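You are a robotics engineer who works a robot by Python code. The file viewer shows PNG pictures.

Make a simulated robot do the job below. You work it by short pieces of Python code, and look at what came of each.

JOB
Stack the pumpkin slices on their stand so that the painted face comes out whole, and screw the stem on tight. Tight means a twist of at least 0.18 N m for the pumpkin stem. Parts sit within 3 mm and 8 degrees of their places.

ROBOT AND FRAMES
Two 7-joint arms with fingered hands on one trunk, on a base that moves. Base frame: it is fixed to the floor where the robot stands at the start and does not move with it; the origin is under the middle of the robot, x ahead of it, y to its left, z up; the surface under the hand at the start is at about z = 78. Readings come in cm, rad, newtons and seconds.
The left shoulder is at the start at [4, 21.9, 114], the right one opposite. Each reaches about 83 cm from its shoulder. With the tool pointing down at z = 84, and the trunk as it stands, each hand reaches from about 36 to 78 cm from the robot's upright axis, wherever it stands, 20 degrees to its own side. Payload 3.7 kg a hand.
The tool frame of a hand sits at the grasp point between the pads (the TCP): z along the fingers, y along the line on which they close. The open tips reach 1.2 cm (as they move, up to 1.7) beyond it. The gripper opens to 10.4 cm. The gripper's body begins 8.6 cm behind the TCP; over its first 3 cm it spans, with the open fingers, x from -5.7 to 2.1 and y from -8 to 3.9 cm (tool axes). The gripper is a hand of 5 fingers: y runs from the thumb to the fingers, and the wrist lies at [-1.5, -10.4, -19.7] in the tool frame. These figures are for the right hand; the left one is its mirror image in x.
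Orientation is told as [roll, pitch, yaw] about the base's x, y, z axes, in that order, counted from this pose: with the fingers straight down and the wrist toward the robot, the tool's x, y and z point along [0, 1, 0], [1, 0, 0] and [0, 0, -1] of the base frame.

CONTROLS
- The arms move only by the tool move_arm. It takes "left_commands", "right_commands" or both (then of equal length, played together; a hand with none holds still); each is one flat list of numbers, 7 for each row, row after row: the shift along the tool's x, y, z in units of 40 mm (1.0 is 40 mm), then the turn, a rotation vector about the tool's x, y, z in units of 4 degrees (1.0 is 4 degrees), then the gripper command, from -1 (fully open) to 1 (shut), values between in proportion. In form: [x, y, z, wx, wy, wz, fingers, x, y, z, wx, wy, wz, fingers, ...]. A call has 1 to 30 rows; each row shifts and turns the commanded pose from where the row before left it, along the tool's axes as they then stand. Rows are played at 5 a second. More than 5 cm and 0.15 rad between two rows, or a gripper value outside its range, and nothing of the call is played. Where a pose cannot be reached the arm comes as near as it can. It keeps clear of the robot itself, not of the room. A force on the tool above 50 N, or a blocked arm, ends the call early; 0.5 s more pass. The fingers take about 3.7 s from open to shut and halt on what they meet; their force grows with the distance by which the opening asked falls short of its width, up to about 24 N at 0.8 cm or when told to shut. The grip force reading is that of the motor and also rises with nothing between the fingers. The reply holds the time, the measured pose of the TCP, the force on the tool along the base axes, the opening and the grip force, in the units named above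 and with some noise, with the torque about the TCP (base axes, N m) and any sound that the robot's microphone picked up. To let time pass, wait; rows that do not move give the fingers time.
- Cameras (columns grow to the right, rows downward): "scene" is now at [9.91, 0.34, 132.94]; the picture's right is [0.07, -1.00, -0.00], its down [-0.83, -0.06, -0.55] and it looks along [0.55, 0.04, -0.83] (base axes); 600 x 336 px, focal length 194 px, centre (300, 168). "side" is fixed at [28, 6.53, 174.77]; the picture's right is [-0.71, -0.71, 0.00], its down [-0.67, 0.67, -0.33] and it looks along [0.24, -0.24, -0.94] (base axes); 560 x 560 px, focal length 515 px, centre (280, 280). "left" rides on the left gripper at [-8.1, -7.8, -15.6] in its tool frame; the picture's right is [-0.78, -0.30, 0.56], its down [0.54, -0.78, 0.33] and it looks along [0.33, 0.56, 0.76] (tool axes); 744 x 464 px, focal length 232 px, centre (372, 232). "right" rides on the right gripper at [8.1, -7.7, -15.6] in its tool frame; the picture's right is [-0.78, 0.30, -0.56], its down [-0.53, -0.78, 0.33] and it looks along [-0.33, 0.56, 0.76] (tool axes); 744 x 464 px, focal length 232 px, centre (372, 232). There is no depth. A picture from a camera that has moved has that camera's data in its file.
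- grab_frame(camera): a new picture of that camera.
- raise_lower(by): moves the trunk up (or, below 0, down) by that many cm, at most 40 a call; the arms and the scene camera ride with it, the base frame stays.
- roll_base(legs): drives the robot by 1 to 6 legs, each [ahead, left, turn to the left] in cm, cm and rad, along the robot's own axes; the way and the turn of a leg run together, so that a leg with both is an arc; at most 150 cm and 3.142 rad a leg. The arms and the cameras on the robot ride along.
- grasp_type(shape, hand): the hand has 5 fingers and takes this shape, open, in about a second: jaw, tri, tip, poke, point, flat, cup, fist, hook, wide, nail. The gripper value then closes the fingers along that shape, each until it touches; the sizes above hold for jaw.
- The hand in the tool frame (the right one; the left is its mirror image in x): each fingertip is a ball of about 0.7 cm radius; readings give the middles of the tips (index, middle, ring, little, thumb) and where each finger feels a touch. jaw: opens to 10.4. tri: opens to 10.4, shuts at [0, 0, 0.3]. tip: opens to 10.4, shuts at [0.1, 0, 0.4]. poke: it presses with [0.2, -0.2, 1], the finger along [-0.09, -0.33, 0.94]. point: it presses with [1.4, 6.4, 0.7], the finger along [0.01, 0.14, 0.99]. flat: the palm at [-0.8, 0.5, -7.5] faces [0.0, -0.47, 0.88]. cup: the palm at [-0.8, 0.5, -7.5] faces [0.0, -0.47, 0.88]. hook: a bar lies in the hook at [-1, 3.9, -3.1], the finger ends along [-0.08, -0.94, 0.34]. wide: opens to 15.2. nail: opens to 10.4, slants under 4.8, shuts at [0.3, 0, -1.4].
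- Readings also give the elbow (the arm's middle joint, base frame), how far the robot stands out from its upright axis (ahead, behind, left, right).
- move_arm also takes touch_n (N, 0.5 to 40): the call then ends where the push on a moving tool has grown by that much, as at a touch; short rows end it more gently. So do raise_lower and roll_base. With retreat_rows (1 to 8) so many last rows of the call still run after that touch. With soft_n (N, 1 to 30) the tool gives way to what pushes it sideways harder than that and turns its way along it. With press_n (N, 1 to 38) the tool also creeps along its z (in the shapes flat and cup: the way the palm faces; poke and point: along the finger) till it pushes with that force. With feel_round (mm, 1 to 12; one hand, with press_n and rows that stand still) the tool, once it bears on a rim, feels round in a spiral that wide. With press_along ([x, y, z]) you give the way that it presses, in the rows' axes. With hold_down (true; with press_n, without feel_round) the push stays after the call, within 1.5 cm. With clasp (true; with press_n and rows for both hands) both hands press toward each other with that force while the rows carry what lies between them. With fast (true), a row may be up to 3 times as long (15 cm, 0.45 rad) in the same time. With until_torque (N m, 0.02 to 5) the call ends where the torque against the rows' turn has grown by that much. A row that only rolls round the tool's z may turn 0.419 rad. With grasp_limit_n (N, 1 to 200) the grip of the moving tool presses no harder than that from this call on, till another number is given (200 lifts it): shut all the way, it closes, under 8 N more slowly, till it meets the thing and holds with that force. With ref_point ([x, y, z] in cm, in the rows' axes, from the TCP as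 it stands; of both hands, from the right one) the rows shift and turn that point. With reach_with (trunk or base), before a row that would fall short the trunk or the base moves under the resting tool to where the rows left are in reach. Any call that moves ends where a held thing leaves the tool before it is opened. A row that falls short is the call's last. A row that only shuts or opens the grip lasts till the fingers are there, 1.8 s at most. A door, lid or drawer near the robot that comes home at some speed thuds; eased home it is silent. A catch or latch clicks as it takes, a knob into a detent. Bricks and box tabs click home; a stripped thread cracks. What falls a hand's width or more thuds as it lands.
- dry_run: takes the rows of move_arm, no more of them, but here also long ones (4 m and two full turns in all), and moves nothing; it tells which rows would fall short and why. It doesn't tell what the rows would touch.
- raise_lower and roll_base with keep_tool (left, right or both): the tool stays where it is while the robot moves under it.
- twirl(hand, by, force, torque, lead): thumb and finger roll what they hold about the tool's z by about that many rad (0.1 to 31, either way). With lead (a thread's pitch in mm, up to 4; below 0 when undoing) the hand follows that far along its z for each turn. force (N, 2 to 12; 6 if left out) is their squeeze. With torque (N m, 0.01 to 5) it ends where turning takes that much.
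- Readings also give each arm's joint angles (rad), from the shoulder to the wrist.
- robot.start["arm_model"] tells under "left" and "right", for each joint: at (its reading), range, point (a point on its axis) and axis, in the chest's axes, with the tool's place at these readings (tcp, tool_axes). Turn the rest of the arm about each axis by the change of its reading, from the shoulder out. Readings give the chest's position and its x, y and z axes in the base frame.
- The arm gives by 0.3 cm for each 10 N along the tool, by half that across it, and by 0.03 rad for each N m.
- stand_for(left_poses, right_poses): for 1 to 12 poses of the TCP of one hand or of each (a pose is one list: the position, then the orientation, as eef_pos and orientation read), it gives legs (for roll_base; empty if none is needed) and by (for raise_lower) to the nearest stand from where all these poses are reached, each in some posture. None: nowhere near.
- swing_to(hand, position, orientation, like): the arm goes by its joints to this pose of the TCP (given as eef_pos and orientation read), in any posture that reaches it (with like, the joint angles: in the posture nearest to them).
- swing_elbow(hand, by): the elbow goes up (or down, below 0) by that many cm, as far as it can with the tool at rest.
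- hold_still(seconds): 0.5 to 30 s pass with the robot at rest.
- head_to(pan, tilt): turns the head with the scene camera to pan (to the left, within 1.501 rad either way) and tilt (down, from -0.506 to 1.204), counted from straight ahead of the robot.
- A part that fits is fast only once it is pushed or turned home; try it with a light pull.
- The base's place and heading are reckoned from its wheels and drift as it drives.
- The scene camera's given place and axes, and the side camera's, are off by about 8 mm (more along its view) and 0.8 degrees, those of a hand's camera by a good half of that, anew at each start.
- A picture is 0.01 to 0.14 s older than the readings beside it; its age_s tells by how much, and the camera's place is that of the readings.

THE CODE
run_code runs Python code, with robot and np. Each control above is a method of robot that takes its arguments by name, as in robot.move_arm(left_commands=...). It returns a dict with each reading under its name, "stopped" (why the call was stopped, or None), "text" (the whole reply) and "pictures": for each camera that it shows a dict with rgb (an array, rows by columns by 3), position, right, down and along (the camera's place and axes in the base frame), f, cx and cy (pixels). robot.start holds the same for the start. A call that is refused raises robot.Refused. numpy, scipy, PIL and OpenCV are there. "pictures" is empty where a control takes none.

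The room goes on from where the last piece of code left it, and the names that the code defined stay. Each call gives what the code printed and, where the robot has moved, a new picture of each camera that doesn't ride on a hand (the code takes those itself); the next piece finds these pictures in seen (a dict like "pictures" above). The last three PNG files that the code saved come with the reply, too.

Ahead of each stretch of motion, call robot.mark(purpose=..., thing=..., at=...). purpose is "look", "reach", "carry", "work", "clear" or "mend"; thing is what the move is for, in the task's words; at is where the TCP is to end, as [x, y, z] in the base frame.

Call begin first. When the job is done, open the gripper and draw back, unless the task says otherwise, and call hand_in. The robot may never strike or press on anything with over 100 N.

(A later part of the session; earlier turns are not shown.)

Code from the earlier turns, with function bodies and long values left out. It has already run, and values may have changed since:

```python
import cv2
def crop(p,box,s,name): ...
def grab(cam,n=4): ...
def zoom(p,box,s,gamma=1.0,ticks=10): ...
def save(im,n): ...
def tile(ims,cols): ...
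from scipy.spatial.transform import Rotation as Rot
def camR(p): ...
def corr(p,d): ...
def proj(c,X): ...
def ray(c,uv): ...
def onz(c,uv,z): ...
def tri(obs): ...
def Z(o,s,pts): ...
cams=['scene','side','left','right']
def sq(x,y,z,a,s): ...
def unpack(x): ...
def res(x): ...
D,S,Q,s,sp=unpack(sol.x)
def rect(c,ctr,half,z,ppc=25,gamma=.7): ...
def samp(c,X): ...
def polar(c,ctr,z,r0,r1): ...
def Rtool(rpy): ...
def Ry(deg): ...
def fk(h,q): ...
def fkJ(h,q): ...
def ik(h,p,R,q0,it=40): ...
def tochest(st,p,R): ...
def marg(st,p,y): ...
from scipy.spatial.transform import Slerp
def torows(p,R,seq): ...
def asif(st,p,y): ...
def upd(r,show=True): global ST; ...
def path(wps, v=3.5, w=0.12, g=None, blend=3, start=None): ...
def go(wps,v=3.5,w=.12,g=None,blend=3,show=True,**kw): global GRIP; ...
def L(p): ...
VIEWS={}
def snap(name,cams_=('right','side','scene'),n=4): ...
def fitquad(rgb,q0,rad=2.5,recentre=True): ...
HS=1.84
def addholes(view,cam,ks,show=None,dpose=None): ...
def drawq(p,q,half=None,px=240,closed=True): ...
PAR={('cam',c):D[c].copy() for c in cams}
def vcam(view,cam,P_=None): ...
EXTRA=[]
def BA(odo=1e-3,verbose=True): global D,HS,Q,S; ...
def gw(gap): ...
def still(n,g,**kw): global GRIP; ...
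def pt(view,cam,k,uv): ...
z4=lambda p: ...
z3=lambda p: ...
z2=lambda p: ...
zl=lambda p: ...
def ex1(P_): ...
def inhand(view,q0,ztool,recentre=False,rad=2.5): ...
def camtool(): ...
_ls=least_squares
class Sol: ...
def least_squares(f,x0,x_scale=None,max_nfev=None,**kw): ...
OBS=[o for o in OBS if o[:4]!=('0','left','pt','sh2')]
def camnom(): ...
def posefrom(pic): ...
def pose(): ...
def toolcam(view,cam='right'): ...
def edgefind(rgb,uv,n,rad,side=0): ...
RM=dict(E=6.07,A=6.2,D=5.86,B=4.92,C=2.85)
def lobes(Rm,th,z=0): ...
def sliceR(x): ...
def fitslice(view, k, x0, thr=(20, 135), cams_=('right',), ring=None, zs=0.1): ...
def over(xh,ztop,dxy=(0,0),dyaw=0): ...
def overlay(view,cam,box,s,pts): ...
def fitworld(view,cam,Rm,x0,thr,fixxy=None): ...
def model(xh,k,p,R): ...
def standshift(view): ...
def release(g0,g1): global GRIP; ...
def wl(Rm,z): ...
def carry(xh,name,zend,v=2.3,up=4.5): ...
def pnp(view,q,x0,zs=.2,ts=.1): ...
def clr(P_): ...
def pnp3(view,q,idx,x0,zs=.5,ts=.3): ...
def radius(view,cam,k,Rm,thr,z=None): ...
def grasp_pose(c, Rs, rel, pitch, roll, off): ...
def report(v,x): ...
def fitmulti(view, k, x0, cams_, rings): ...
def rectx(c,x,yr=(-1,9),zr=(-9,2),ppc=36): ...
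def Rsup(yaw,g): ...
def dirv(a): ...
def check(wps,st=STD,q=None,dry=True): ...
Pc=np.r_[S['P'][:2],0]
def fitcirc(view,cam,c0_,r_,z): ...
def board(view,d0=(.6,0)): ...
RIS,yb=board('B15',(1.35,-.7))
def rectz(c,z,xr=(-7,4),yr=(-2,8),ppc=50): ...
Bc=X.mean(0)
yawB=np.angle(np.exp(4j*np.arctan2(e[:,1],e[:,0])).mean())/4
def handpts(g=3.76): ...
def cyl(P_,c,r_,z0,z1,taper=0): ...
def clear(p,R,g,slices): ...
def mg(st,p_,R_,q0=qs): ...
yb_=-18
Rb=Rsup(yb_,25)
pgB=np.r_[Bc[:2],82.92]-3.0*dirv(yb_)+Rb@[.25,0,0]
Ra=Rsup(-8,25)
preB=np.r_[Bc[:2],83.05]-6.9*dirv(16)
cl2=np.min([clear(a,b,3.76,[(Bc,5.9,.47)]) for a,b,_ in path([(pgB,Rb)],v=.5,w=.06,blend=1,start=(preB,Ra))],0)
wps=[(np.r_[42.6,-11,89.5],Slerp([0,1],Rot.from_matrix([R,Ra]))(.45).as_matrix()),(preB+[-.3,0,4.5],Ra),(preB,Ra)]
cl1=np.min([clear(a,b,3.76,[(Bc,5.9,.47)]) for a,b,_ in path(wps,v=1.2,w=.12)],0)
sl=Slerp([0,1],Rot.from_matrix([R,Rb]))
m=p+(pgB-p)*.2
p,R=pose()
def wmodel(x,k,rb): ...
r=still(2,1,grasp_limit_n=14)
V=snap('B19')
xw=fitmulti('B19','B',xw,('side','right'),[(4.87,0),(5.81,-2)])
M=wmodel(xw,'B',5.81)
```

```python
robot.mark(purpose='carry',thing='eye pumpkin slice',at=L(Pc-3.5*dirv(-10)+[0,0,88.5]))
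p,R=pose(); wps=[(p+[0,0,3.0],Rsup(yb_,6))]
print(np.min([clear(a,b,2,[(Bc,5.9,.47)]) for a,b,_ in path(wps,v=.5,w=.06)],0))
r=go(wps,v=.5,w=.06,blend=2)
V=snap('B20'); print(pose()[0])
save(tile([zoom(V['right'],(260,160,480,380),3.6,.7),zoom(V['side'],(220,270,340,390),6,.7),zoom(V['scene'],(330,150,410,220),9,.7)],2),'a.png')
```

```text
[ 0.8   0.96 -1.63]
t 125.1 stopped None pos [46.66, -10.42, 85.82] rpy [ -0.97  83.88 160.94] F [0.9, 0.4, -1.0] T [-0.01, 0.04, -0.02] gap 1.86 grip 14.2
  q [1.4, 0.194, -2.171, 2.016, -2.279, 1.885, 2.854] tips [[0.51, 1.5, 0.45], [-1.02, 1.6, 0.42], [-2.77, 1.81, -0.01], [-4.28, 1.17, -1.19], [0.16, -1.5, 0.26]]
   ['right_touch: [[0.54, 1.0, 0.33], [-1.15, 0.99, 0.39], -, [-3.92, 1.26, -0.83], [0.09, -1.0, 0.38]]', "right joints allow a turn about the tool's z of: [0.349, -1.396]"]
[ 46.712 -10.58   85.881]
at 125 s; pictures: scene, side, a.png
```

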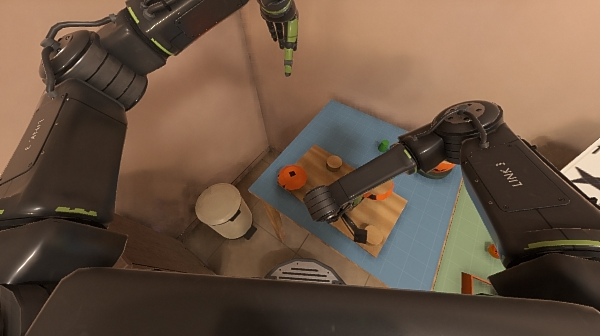

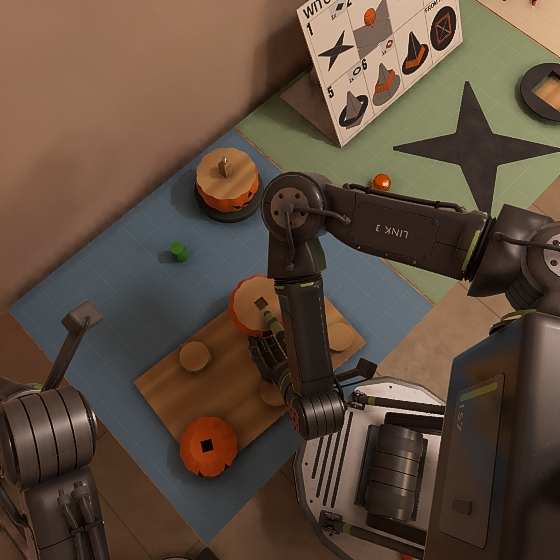

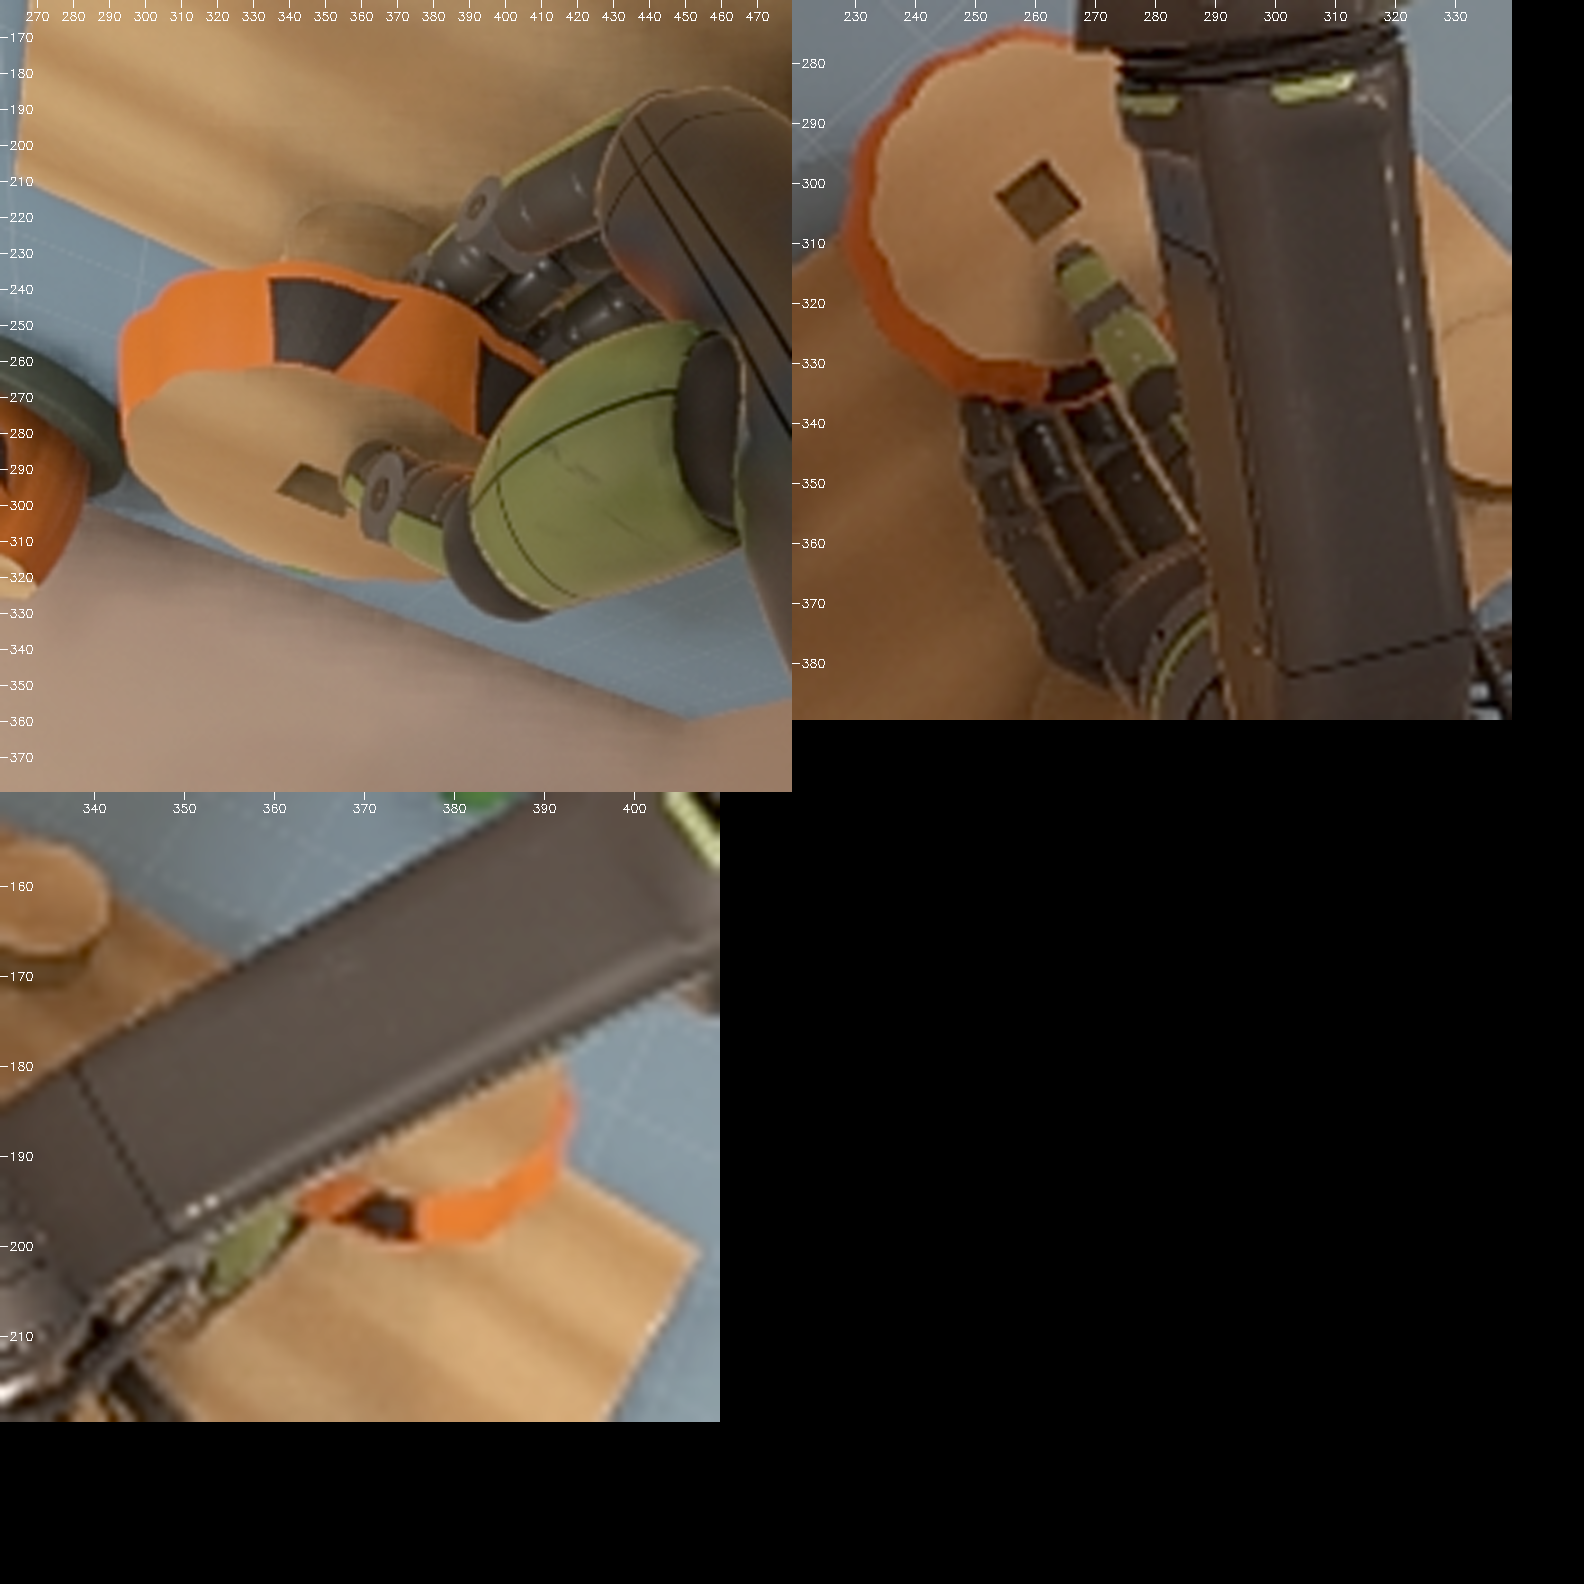

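```python
def initfrom(view,pts,rv0):
    # pts: {cam: (corner indices, pixels)}
    M=sq(0,0,0,0,HS); X=tri([(vcam(view,c),np.mean(u,0)) for c,(i,u) in pts.items()])
    return _ls(lambda x:np.r_[np.concatenate([(proj(vcam(view,c),Rot.from_rotvec(x[3:]).apply(M[i])+x[:3])-u).ravel() for c,(i,u) in pts.items()]),(x[3:]-rv0)/.15],np.r_[X,rv0]).x
xw=initfrom('B20',{'side':([0,1,2,3],Z((220,270),6,[(204,197),(243,243),(289,205),(252,159)])),'right':([2,3,0],Z((260,160),3.6,[(301,462),(276,490),(345,516)]))},np.array([0,-.08,yawB])); print(xw[:3],np.degrees(xw[3:]))
for i in range(3): xw=fitmulti('B20','B',xw,('side','right'),[(4.87,0),(5.81,-2)])
print(xw[:3],np.degrees(xw[3:]))
def tohand(view,xw):
    p,R=posefrom(VIEWS[view]['right']); return R.T@(xw[:3]-p),R.T@Rot.from_rotvec(xw[3:]).as_matrix()
def fromhand(view,h):
    p,R=posefrom(VIEWS[view]['right']); return np.r_[p+R@h[0],Rot.from_matrix(R@h[1]).as_rotvec()]
def overh(h,ztop,dxy=(0,0),dyaw=0):
    R=Rot.from_euler('z',S['P'][3]+np.radians(dyaw)).as_matrix()@h[1].T; return np.r_[S['P'][:2]+dxy,ztop]-R@h[0],R
def desc(R): return 'yaw %.1f dip %.1f roll %.1f'%(np.degrees(np.arctan2(R[1,2],R[0,2])),np.degrees(np.arcsin(-R[2,2])),np.degrees(np.arcsin(R[2,0])))
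hB=tohand('B20',xw); print(hB[0],desc(overh(hB,90)[1]))
p,R=pose()
wps=[(p+[3,-1,6],R),overh(hB,95),overh(hB,89.2)]
print(robot.dry_run(right_commands=torows(p,R,[(a,b,1) for a,b in wps]))['text'])
M=wmodel(xw,'B',5.81)
save(tile([overlay('B20','right',(260,160,480,380),3.6,M),overlay('B20','side',(220,260,340,380),6,M)],2),'a.png')
```

```text
[ 49.635 -11.501  87.022] [-1.987 -3.244 -5.718]
[ 49.607 -11.531  87.082] [-2.288 -4.811 -6.778]
[-0.003 -1.518  2.902] yaw -7.7 dip 11.3 roll -1.1
every row is in reach
right fingertips at the last pose, as now bent (base frame): [[70.7, -25.4, 86.8], [71.0, -23.7, 86.8], [70.6, -22.1, 86.6], [69.9, -20.4, 87.5], [71.2, -25.0, 89.8]]
at 125 s; pictures: scene, side, a.png
```

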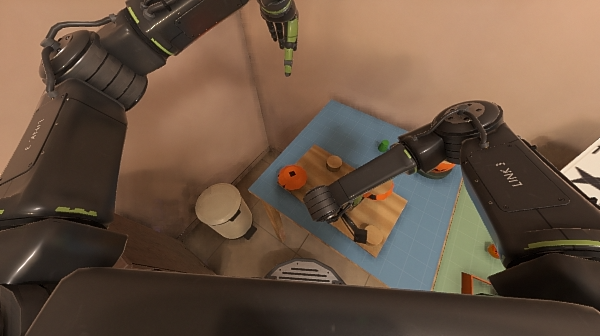

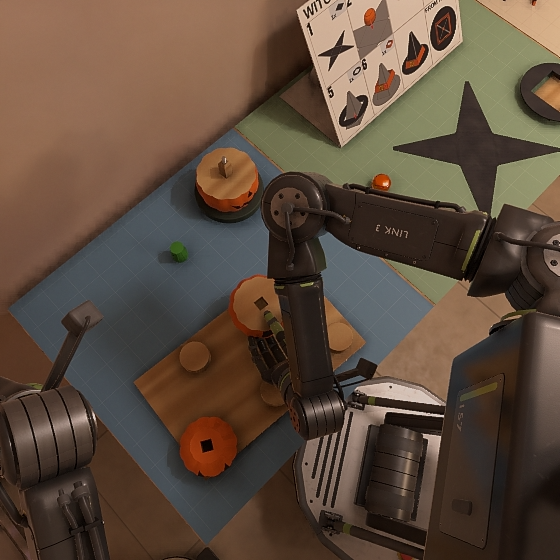

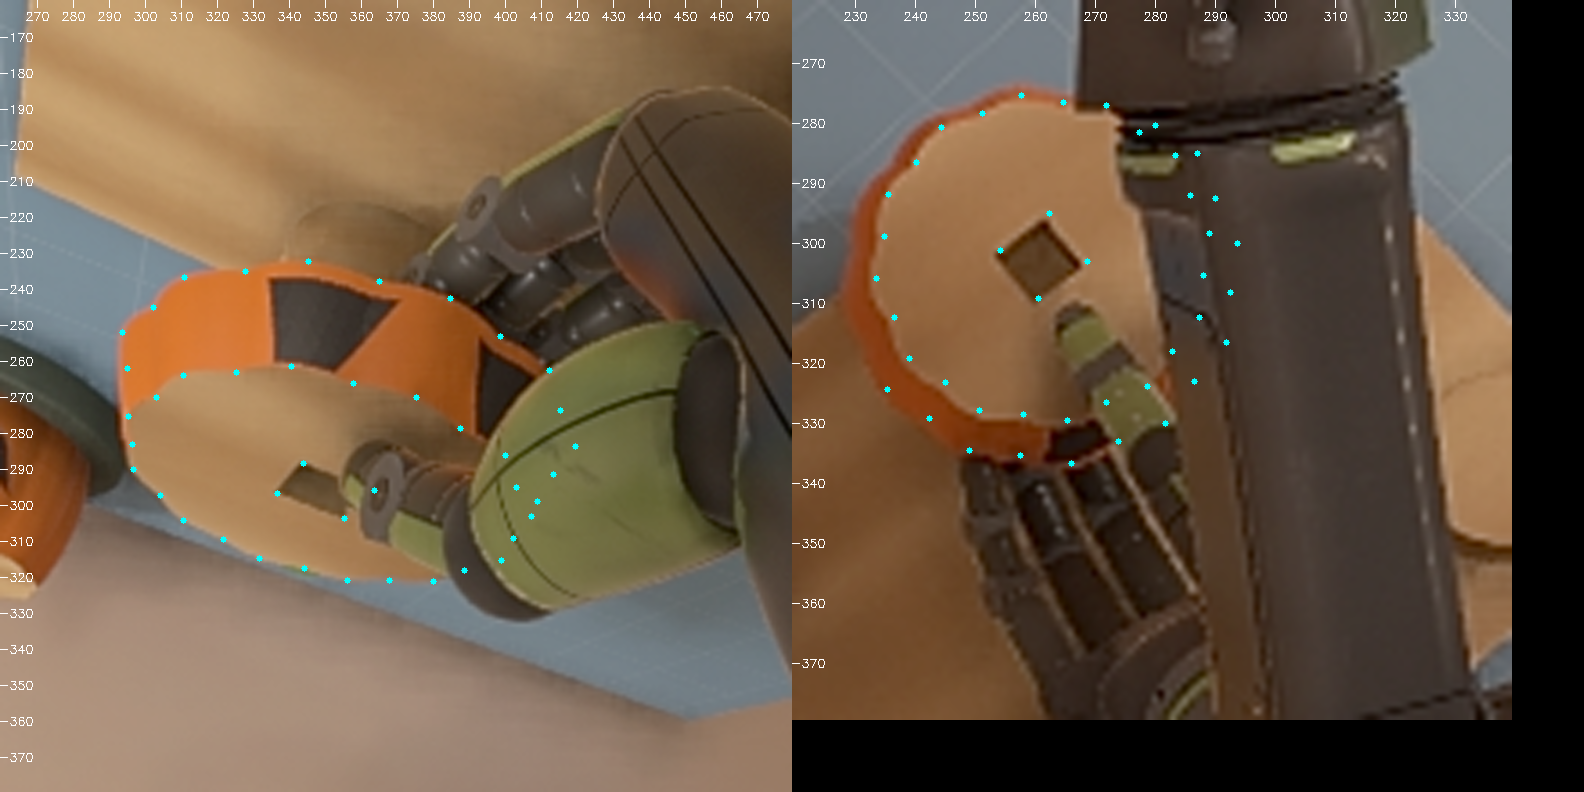

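```python
PAR['sq','B2']=np.r_[Bc,yawB]; S['B2']=PAR['sq','B2']; sh=[]
addholes('B16','right',['B2'],sh);addholes('B17','side',['B2'],sh)
OBS.append(('B17','right','sq','B2',[2,3,0],Z((260,160),3.6,[(331,574),(294,608),(351,631)])))
OBS.append(('B18','right','sq','B2',[2,3],Z((260,160),3.6,[(316,465),(286,512)])))
EXTRA.append(lambda P_:[(P_['sq','B2'][2]-P_['sq','B'][2])/.01])
BA(odo=1.0)
for i in range(2): xw=fitmulti('B20','B',xw,('side','right'),[(4.87,0),(5.81,-2)])
hB=tohand('B20',xw); print(hB[0],desc(overh(hB,90)[1]),standshift('B20'))
p,R=pose(); pt_,Rt_=overh(hB,94.6)
r=go([(p+[2,-1,5.5],R),(np.r_[(p*.4+pt_*.6)[:2],pt_[2]+.3],Rt_),(pt_,Rt_)],v=1.8,w=.06)
V=snap('B21'); xw=fromhand('B21',hB)
for i in range(3): xw=fitmulti('B21','B',xw,('side','right','scene'),[(4.87,0),(5.81,-2)])
print(xw[:3],np.degrees(xw[3:]),S['P']); hB2=tohand('B21',xw); print(hB2[0],desc(overh(hB2,90)[1]))
M=wmodel(xw,'B',5.81)
save(tile([overlay('B21','right',(250,130,470,350),3.6,M),overlay('B21','side',(175,105,285,225),6.5,M),overlay('B21','scene',(400,105,490,185),8,M)],2),'a.png')
```

```text
B16 right B2 [-0.  0.] | 
B17 side B2 [-1.8  2.6] | 
big E0 right E [-1.  -3.   0.2  0.7 -0.2 -0.4  0.8  0.5]
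big E2 left A [-2.1 -2.5 -0.3  0.3  0.9  1.1  0.8 -0.5]
big E2 right P [-0.8 -2.6  0.5  0.6 -0.3 -0.6]
rms 0.6737449548366004 size [1.835 1.798] odo [-0.022  0.035  0.005  0.001 -0.001 -0.012]
right [-0.272  0.021  0.155 -0.002  0.002  0.006] [0.05  0.048 0.08  0.002 0.001 0.001]
A [51.356  3.303 83.576] -42.3 [0.048 0.038 0.073 0.004]
B [ 49.453 -11.57   83.587] 2.7 [0.041 0.03  0.07  0.005]
C [38.407 12.524 83.584] -32.4 [0.059 0.052 0.074 0.009]
D [36.5   -2.359 83.58 ] 33.0 [0.046 0.036 0.076 0.004]
E [ 34.588 -17.228  83.584] 12.7 [0.045 0.041 0.077 0.007]
P [ 73.923 -25.578  79.965] 3.5 [0.062 0.063 0.099 0.015]
B2 [ 49.426 -11.07   83.588] -4.2 [0.042 0.031 0.069 0.007]
{'bfl': array([56.785, 14.189, 78.721]), 'bfr': array([ 51.959, -23.513,  78.721]), 'stem': array([70.597, -8.723, 81.905]), 'tip': array([ 73.926, -25.579,  91.285]), 'sh0': array([ 74.766, -24.626,  89.366]), 'sh1': array([ 72.971, -24.735,  89.366]), 'sh2': array([ 73.081, -26.53 ,  89.366])}
[-0.056 -1.429  2.959] yaw -7.7 dip 11.5 roll -1.1 [-0.008  0.098]
t 129.6 stopped None pos [70.7, -25.02, 93.48] rpy [ -5.56  78.27 166.85] F [-0.2, -0.4, -1.2] T [-0.03, 0.06, 0.02] gap 1.81 grip 13.8
  q [1.733, 1.101, -2.152, 1.991, -2.466, 1.232, 1.869] tips [[0.51, 1.5, 0.45], [-1.02, 1.6, 0.42], [-2.83, 1.71, 0.05], [-4.14, 1.24, -1.19], [0.16, -1.5, 0.26]]
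   ['right_touch: [[0.61, 0.98, 0.3], [-1.08, 0.97, 0.29], [-2.79, 1.14, -0.12], [-3.83, 1.19, -0.76], [0.13, -0.97, 0.26]]', "right joints allow a turn about the tool's z of: [0.698, -1.745]"]
[ 74.135 -25.545  94.343] [0.744 0.362 1.403] [ 73.923 -25.578  79.965   0.061]
[ 0.029 -1.338  3.067] yaw -5.6 dip 11.2 roll -0.4
at 130 s; pictures: scene, side, a.png
```

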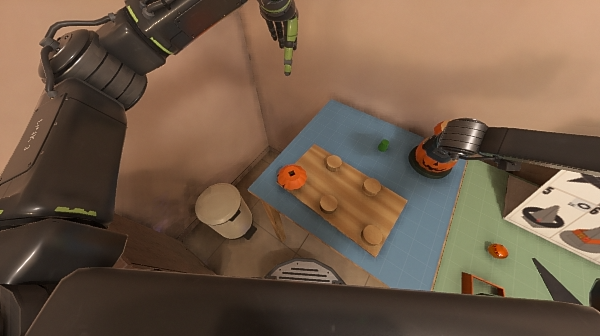

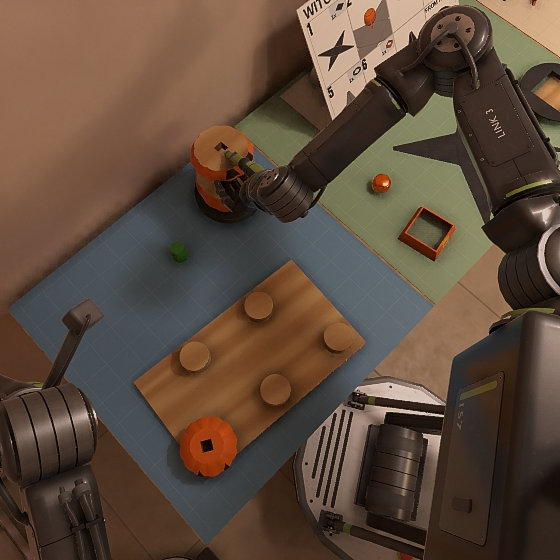

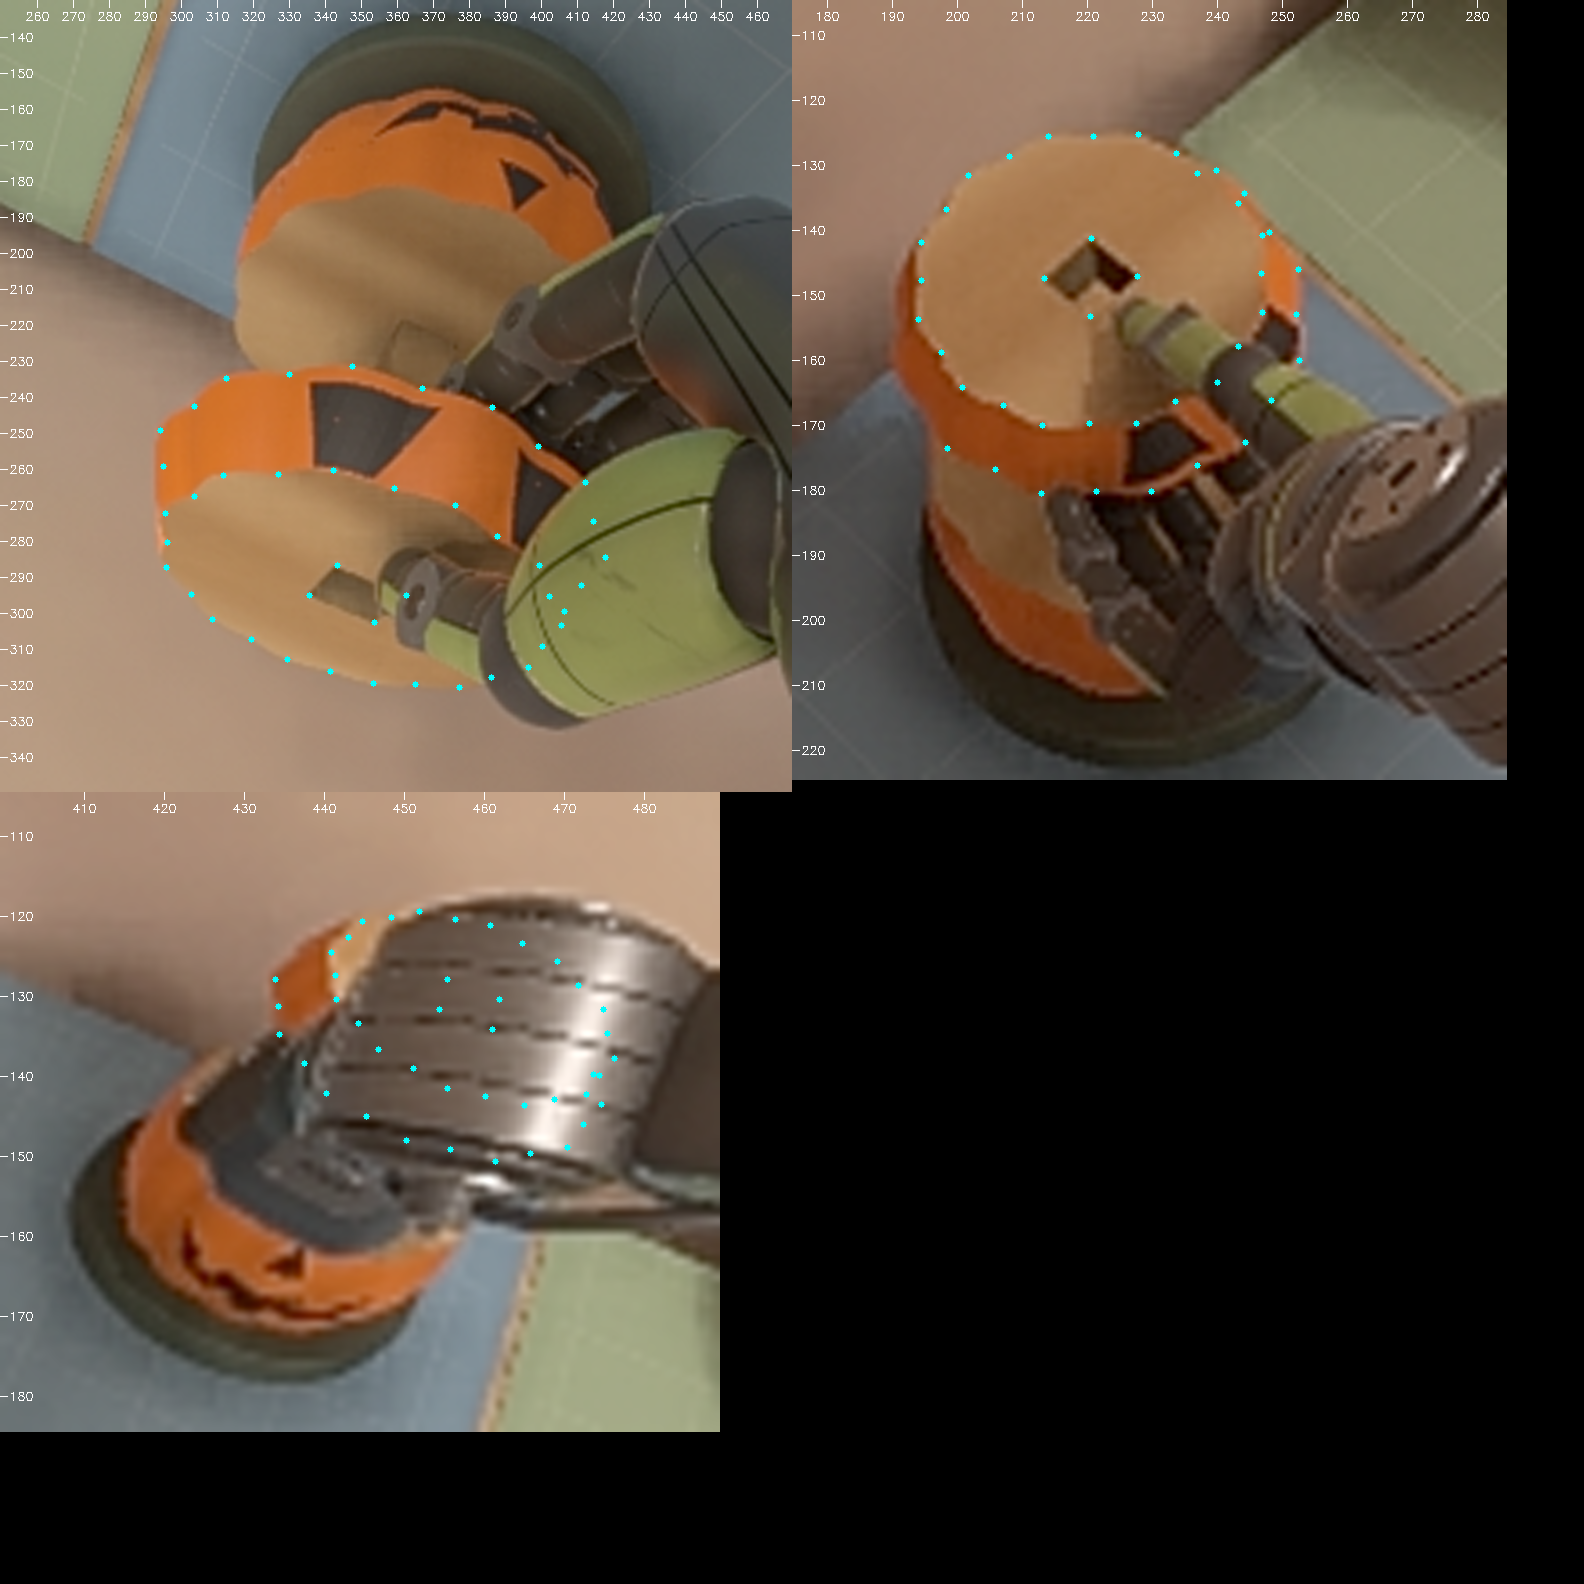

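```python
hB=hB2; p,R=pose()
pa,Ra=overh(hB,93.7); pb=overh(hB,90.6)[0]
H_=handpts(1.8); W=H_[:,:3]@Ra.T+pb; print('clearance to stack',(cyl(W,S['P'],6.2,84,85.97,.17)-H_[:,3]).min())
back=Ra[:,2].copy(); back[2]=0; back/=-np.linalg.norm(back)
d=robot.dry_run(right_commands=torows(p,R,[(pa,Ra,1),(pb,Ra,1),(pb+2.5*back,Ra,1),(pb+5*back-[0,0,1.5],Ra,1)]))['text']; print(d); assert 'every row' in d
r=go([(pa,Ra),(pb,Ra)],v=.35,w=.02,blend=1,touch_n=5)
V=snap('B22'); xw=fromhand('B22',hB); print(pose()[0],pb)
for i in range(3): xw=fitmulti('B22','B',xw,('side','right'),[(4.87,0),(5.81,-2)])
print(xw[:3],np.degrees(xw[3:]))
M=wmodel(xw,'B',5.81)
save(tile([overlay('B22','right',(250,130,470,350),3.6,M),overlay('B22','side',(175,105,285,225),6.5,M)],2),'a.png')
```

```text
clearance to stack -0.18548674040366286
every row is in reach
right fingertips at the last pose, as now bent (base frame): [[65.6, -25.2, 87.0], [65.7, -23.5, 87.0], [65.5, -21.8, 86.9], [64.5, -20.3, 87.6], [66.0, -24.7, 90.0]]
t 132.1 stopped None pos [70.65, -25.17, 90.03] rpy [ -2.06  78.78 172.17] F [0.9, -0.8, -1.1] T [0.01, 0.04, -0.02] gap 1.79 grip 14.0
  q [1.641, 1.086, -2.168, 1.962, -2.569, 1.182, 1.915] tips [[0.51, 1.5, 0.45], [-1.09, 1.49, 0.33], [-2.78, 1.65, -0.06], [-4.22, 1.22, -1.21], [0.06, -1.57, 0.17]]
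   ['right_touch: [[0.52, 1.03, 0.24], [-0.98, 0.94, 0.22], [-2.84, 1.01, -0.17], -, [0.05, -0.96, 0.3]]', "right joints allow a turn about the tool's z of: [0.524, -1.92]"]
[ 70.724 -25.249  90.297] [ 70.675 -25.218  89.882]
[ 73.958 -25.647  91.035] [0.661 0.331 3.007]
at 132 s; pictures: scene, side, a.png
```

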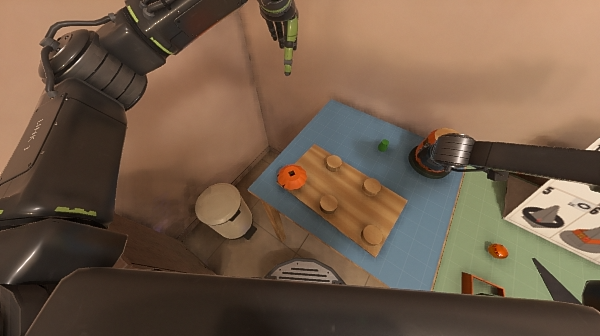

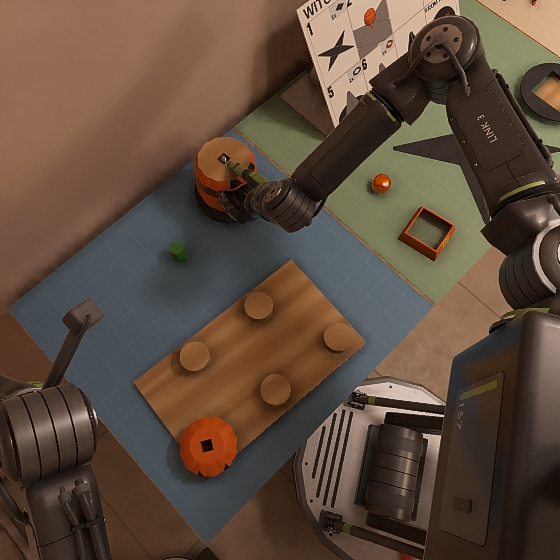

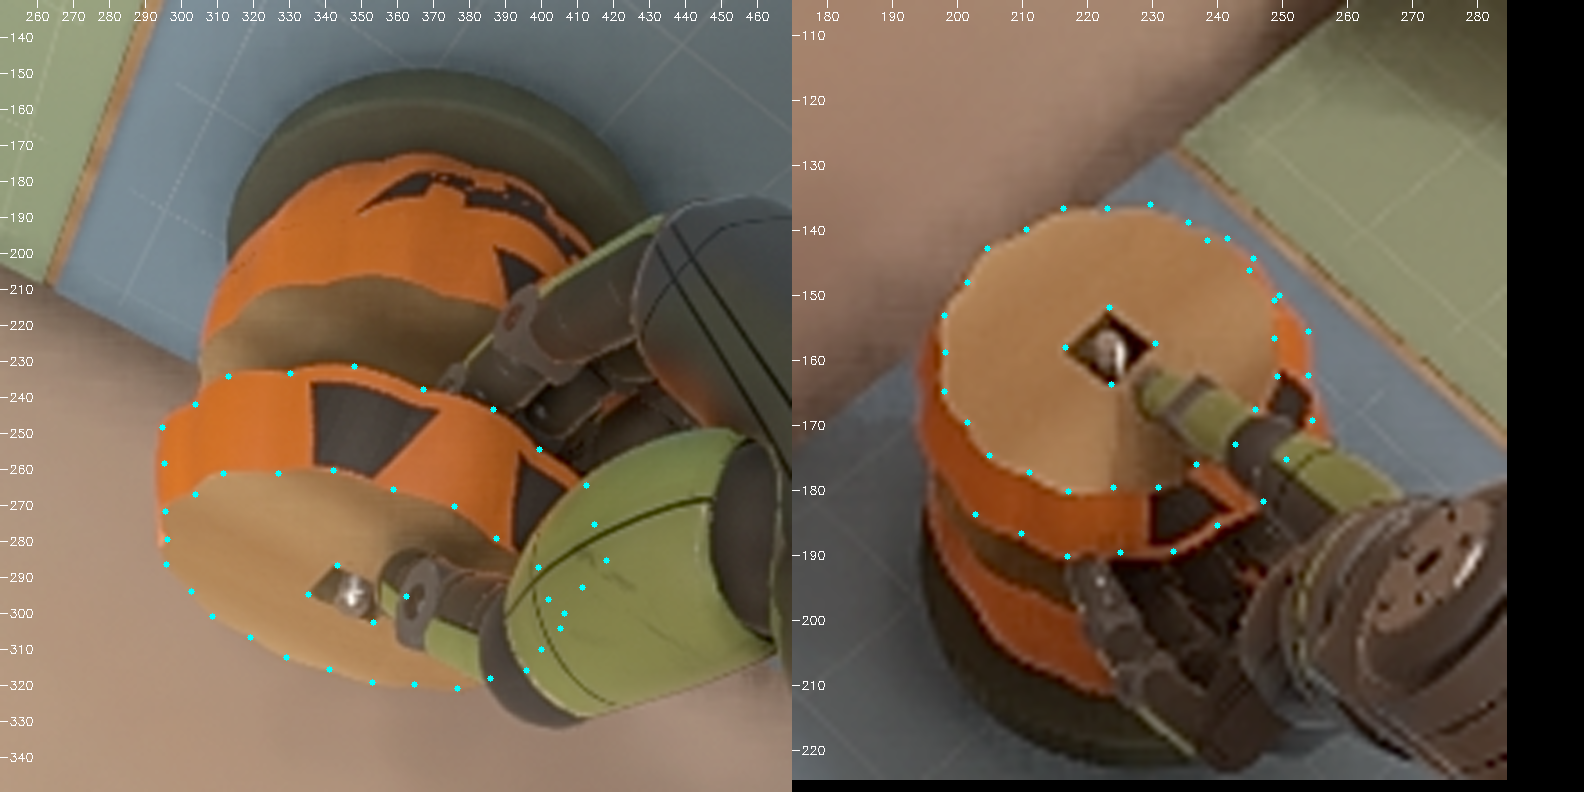

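```python
def stackclear(p_,R_,g,r0=6.2,z0=84,tp=.17):
    H_=handpts(g); W=H_[:,:3]@R_.T+p_; return round(float((cyl(W,S['P'],r0,z0,z0+1.97,tp)-H_[:,3]).min()),2)
p,R=pose()
print([(b,[stackclear(p+b*back-[0,0,dz],R,2.4) for dz in (0,.4,.8,1.2,1.6,2)]) for b in (0,1,2,3,4)])
r=go([(p-[0,0,.35],R)],v=.12,blend=1,touch_n=4)
p,R=pose(); print(p)
V=snap('B23',['right','side']); xw=fromhand('B23',hB)
for i in range(2): xw=fitmulti('B23','B',xw,('side','right'),[(4.87,0),(5.81,-2)])
print(xw[:3],np.degrees(xw[3:]))
```

```text
[(0, [0.01, -0.37, -0.59, -0.79, -1.19, -1.59]), (1, [0.41, 0.01, -0.39, -0.79, -0.92, -0.99]), (2, [0.7, 0.41, 0.2, -0.12, -0.48, -0.59]), (3, [1.39, 1.07, 0.79, 0.57, 0.22, -0.12]), (4, [2.06, 1.76, 1.44, 1.15, 0.9, 0.72])]
t 133.2 stopped stopped in row 3 (right hand): the force on the tool changed by as much as was asked; the commanded pose now lies on the row's line, as far along as the tool got pos [70.57, -25.22, 89.92] rpy [ -1.89  78.61 172.35] F [1.0, -0.5, 0.5] T [0.0, 0.12, -0.03] gap 1.73 grip 14.1
  q [1.637, 1.087, -2.166, 1.958, -2.566, 1.176, 1.909] tips [[0.6, 1.37, 0.43], [-1.19, 1.33, 0.31], [-2.78, 1.65, -0.06], [-4.22, 1.22, -1.21], [0.03, -1.65, 0.33]]
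   ['right_touch: [[0.6, 0.99, 0.33], [-1.2, 0.85, 0.22], [-2.74, 0.94, -0.14], [-3.84, 0.94, -0.82], [0.14, -1.07, 0.28]]', "right joints allow a turn about the tool's z of: [0.524, -1.92]", "stopped in row 3 (right hand): the force on the tool changed by as much as was asked; the commanded pose now lies on the row's line, as far along as the tool got"]
[ 70.763 -25.166  90.078]
[ 73.95  -25.612  90.866] [1.851 1.952 3.357]
at 133 s; pictures: scene, side
```

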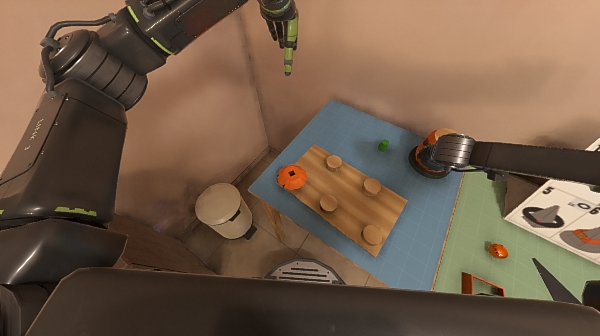

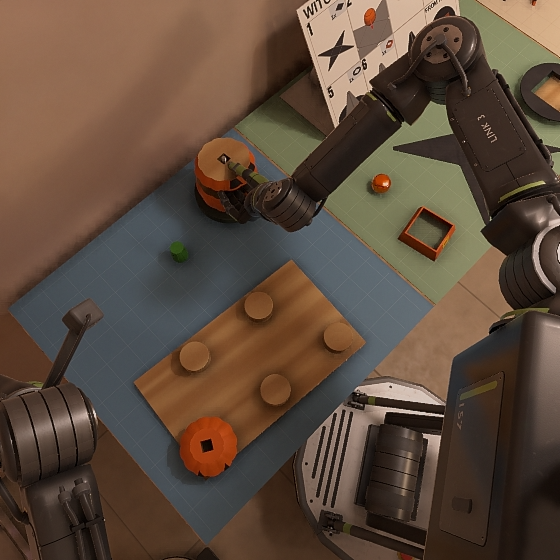

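```python
p,R=pose()
robot.mark(purpose='clear',thing='eye pumpkin slice',at=L(p+5.5*back-[0,0,1.3]))
seq=[(p+b*back+[0,0,dz],R,gw(g)) for b,dz,g in [(0,.2,2.3),(0,.22,2.3),(.3,.25,2.3),(.7,.1,2.3),(1.1,-.05,2.3),(1.5,-.2,2.3),(1.9,-.35,2.3),(2.3,-.6,2.3),(2.7,-.9,2.3),(3.1,-1.2,2.3),(3.6,-1.4,2.3),(4.4,-1.5,2.3),(5.5,-1.3,2.3)]]
GRIP=gw(2.3); r=upd(robot.move_arm(right_commands=torows(p,R,seq),touch_n=8))
V=snap('B24')
M=np.r_[wl(4.87,87.97)[::2]]
save(tile([overlay('B24','right',(250,130,470,350),3.6,M),overlay('B24','side',(175,105,285,225),6.5,M)],2),'a.png')
```

```text
t 136.6 stopped None pos [65.14, -24.53, 88.7] rpy [ -2.23  78.72 172.06] F [0.0, 0.0, 0.5] T [-0.01, -0.03, 0.01] gap 2.4 grip 0.0
  q [1.564, 1.082, -2.161, 2.115, -2.663, 1.312, 2.046] tips [[0.54, 1.8, 0.43], [-1.1, 1.83, 0.5], [-2.8, 1.87, -0.12], [-4.31, 2.07, -1.18], [0.01, -1.92, 0.33]]
   ["right joints allow a turn about the tool's z of: [0.349, -1.571]"]
at 137 s; pictures: scene, side, a.png
```

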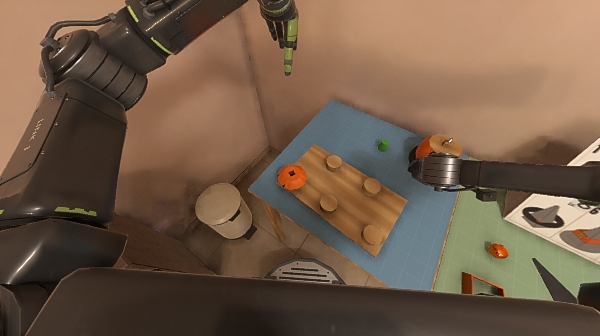

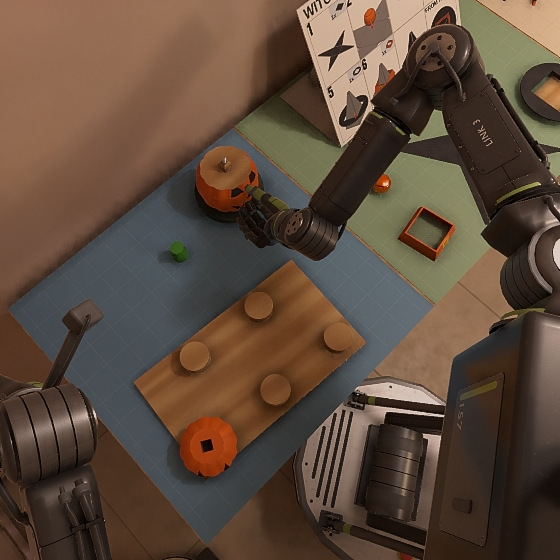

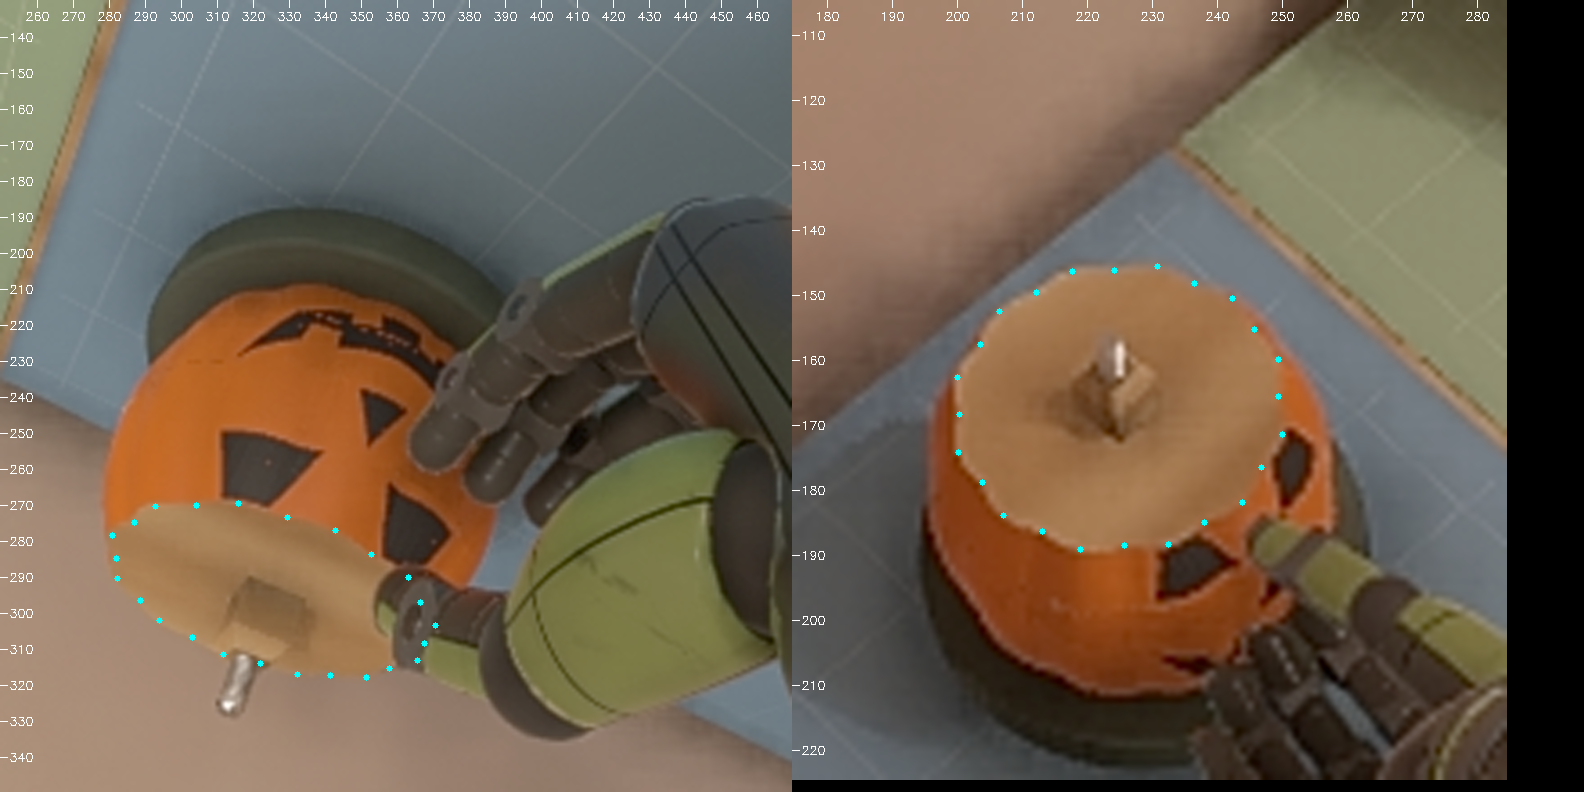

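```python
ims=[]
for k in ['E4','B8','0','B12','B13','B16']:
    im=rectx(toolcam(k),1.3,(-8,8),(-8,2),45); st=VIEWS[k]['st']
    for i in (0,4):
        t=st['right_fingertips'][i]; cv2.circle(im,(int((t[1]+8)*45),int((t[2]+8)*45)),4,(0,255,255),-1)
    cv2.putText(im,k,(30,435),0,.6,(255,255,0)); ims.append(im)
save(tile(ims,2),'a.png')
V=snap('C0',cams)
PAR['sq','C2']=np.r_[RIS['C'],83.585,np.radians(-30.5)]; S['C2']=PAR['sq','C2']
for c in ('side','scene','left'): addholes('C0',c,['C2'],dpose=vcam('C0',c))
EXTRA.append(lambda P_:[(P_['sq','C2'][2]-P_['sq','C'][2])/.01])
pt('B24','right','tip',Z((250,130),3.6,(228,708)))
BA(odo=1.0)
yC=np.degrees(S['C2'][3])+15; gC=np.r_[S['C2'][:2],80.9]+Ry(yC)@[.1,0,0]
p,R=pose(); xc=np.array([-.1,0,-2.7,0,0,np.radians(-15)])
check([(p+[-5,3,3],R),(np.array([50,-4,92.]),Slerp([0,1],Rot.from_matrix([R,Ry(-105)]))(.6).as_matrix()),(np.array([45,4,91.]),Ry(-70)),(gC+[0,0,6],Ry(yC)),(gC,Ry(yC)),(gC+[0,0,6],Ry(yC)),over(xc,95),over(xc,90)])
```

```text
C0 side C2 [ 0.2 -0.7] | 
C0 scene C2 [ 0.3 -0. ] | 
C0 left C2 [1.4 0.3] | 
big E0 right E [-1.  -3.   0.2  0.6 -0.2 -0.5  0.8  0.5]
big E2 right P [-0.8 -2.6  0.5  0.7 -0.3 -0.6]
rms 0.6613647306747436 size [1.834 1.8  ] odo [-0.039  0.044  0.005  0.001 -0.001 -0.012]
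right [-0.258  0.002  0.158 -0.003  0.002  0.007] [0.048 0.047 0.076 0.002 0.001 0.001]
A [51.367  3.285 83.577] -42.4 [0.047 0.036 0.069 0.004]
B [ 49.447 -11.591  83.59 ] 2.7 [0.041 0.028 0.066 0.005]
C [38.421 12.519 83.589] -32.5 [0.058 0.051 0.07  0.009]
D [36.501 -2.363 83.586] 33.0 [0.046 0.036 0.073 0.004]
E [ 34.573 -17.232  83.591] 12.6 [0.044 0.04  0.074 0.007]
P [ 73.933 -25.644  79.933] 3.4 [0.061 0.05  0.086 0.015]
B2 [ 49.417 -11.08   83.59 ] -4.2 [0.041 0.03  0.065 0.007]
C2 [39.176 11.801 83.589] -29.9 [0.061 0.054 0.071 0.01 ]
{'bfl': array([56.807, 14.169, 78.716]), 'bfr': array([ 51.943, -23.54 ,  78.716]), 'stem': array([70.607, -8.761, 81.898]), 'tip': array([ 73.937, -25.648,  91.261]), 'sh0': array([ 74.778, -24.691,  89.346]), 'sh1': array([ 72.981, -24.798,  89.346]), 'sh2': array([ 73.088, -26.595,  89.346])}
   every row is in reach
    [ 60.3 -21.6  91.9] [ 1.52  1.02 -2.04  2.27 -2.6   1.53  2.09] 0.0 0.24 4 wrist in chest [ 30.3 -22.  -12.6]
    [50. -4. 92.] [ 1.75  0.42 -1.98  1.83 -1.49  1.48  1.15] 0.0 0.53 6 wrist in chest [40.7 -6.4 -5.4]
    [45.  4. 91.] [ 1.78 -0.08 -2.12  1.38 -1.27  1.72 -0.08] 0.0 0.29 6 wrist in chest [43.4  7.1 -7.9]
    [39.2 11.9 86.9] [ 1.6  -0.18 -2.    1.52 -1.9   1.67 -0.6 ] 0.0 0.22 2 wrist in chest [ 33.5  12.6 -12. ]
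    [39.2 11.9 80.9] [ 1.4  -0.18 -2.    1.42 -2.09  1.67 -0.63] 0.0 0.22 2 wrist in chest [ 33.5  12.6 -18. ]
    [39.2 11.9 86.9] [ 1.6  -0.18 -2.    1.52 -1.9   1.67 -0.6 ] 0.0 0.22 2 wrist in chest [ 33.5  12.6 -12. ]
    [ 73.9 -25.5  92.3] [ 1.6   1.26 -1.83  1.63 -2.03  0.83 -2.35] 0.0 0.65 7 wrist in chest [ 42.8 -42.9  -6.6]
    [ 73.9 -25.5  87.3] [ 1.41  1.23 -1.74  1.58 -2.13  0.75 -2.29] 0.0 0.71 7 wrist in chest [ 42.8 -42.9 -11.6]
at 137 s; pictures: scene, side, a.png
```

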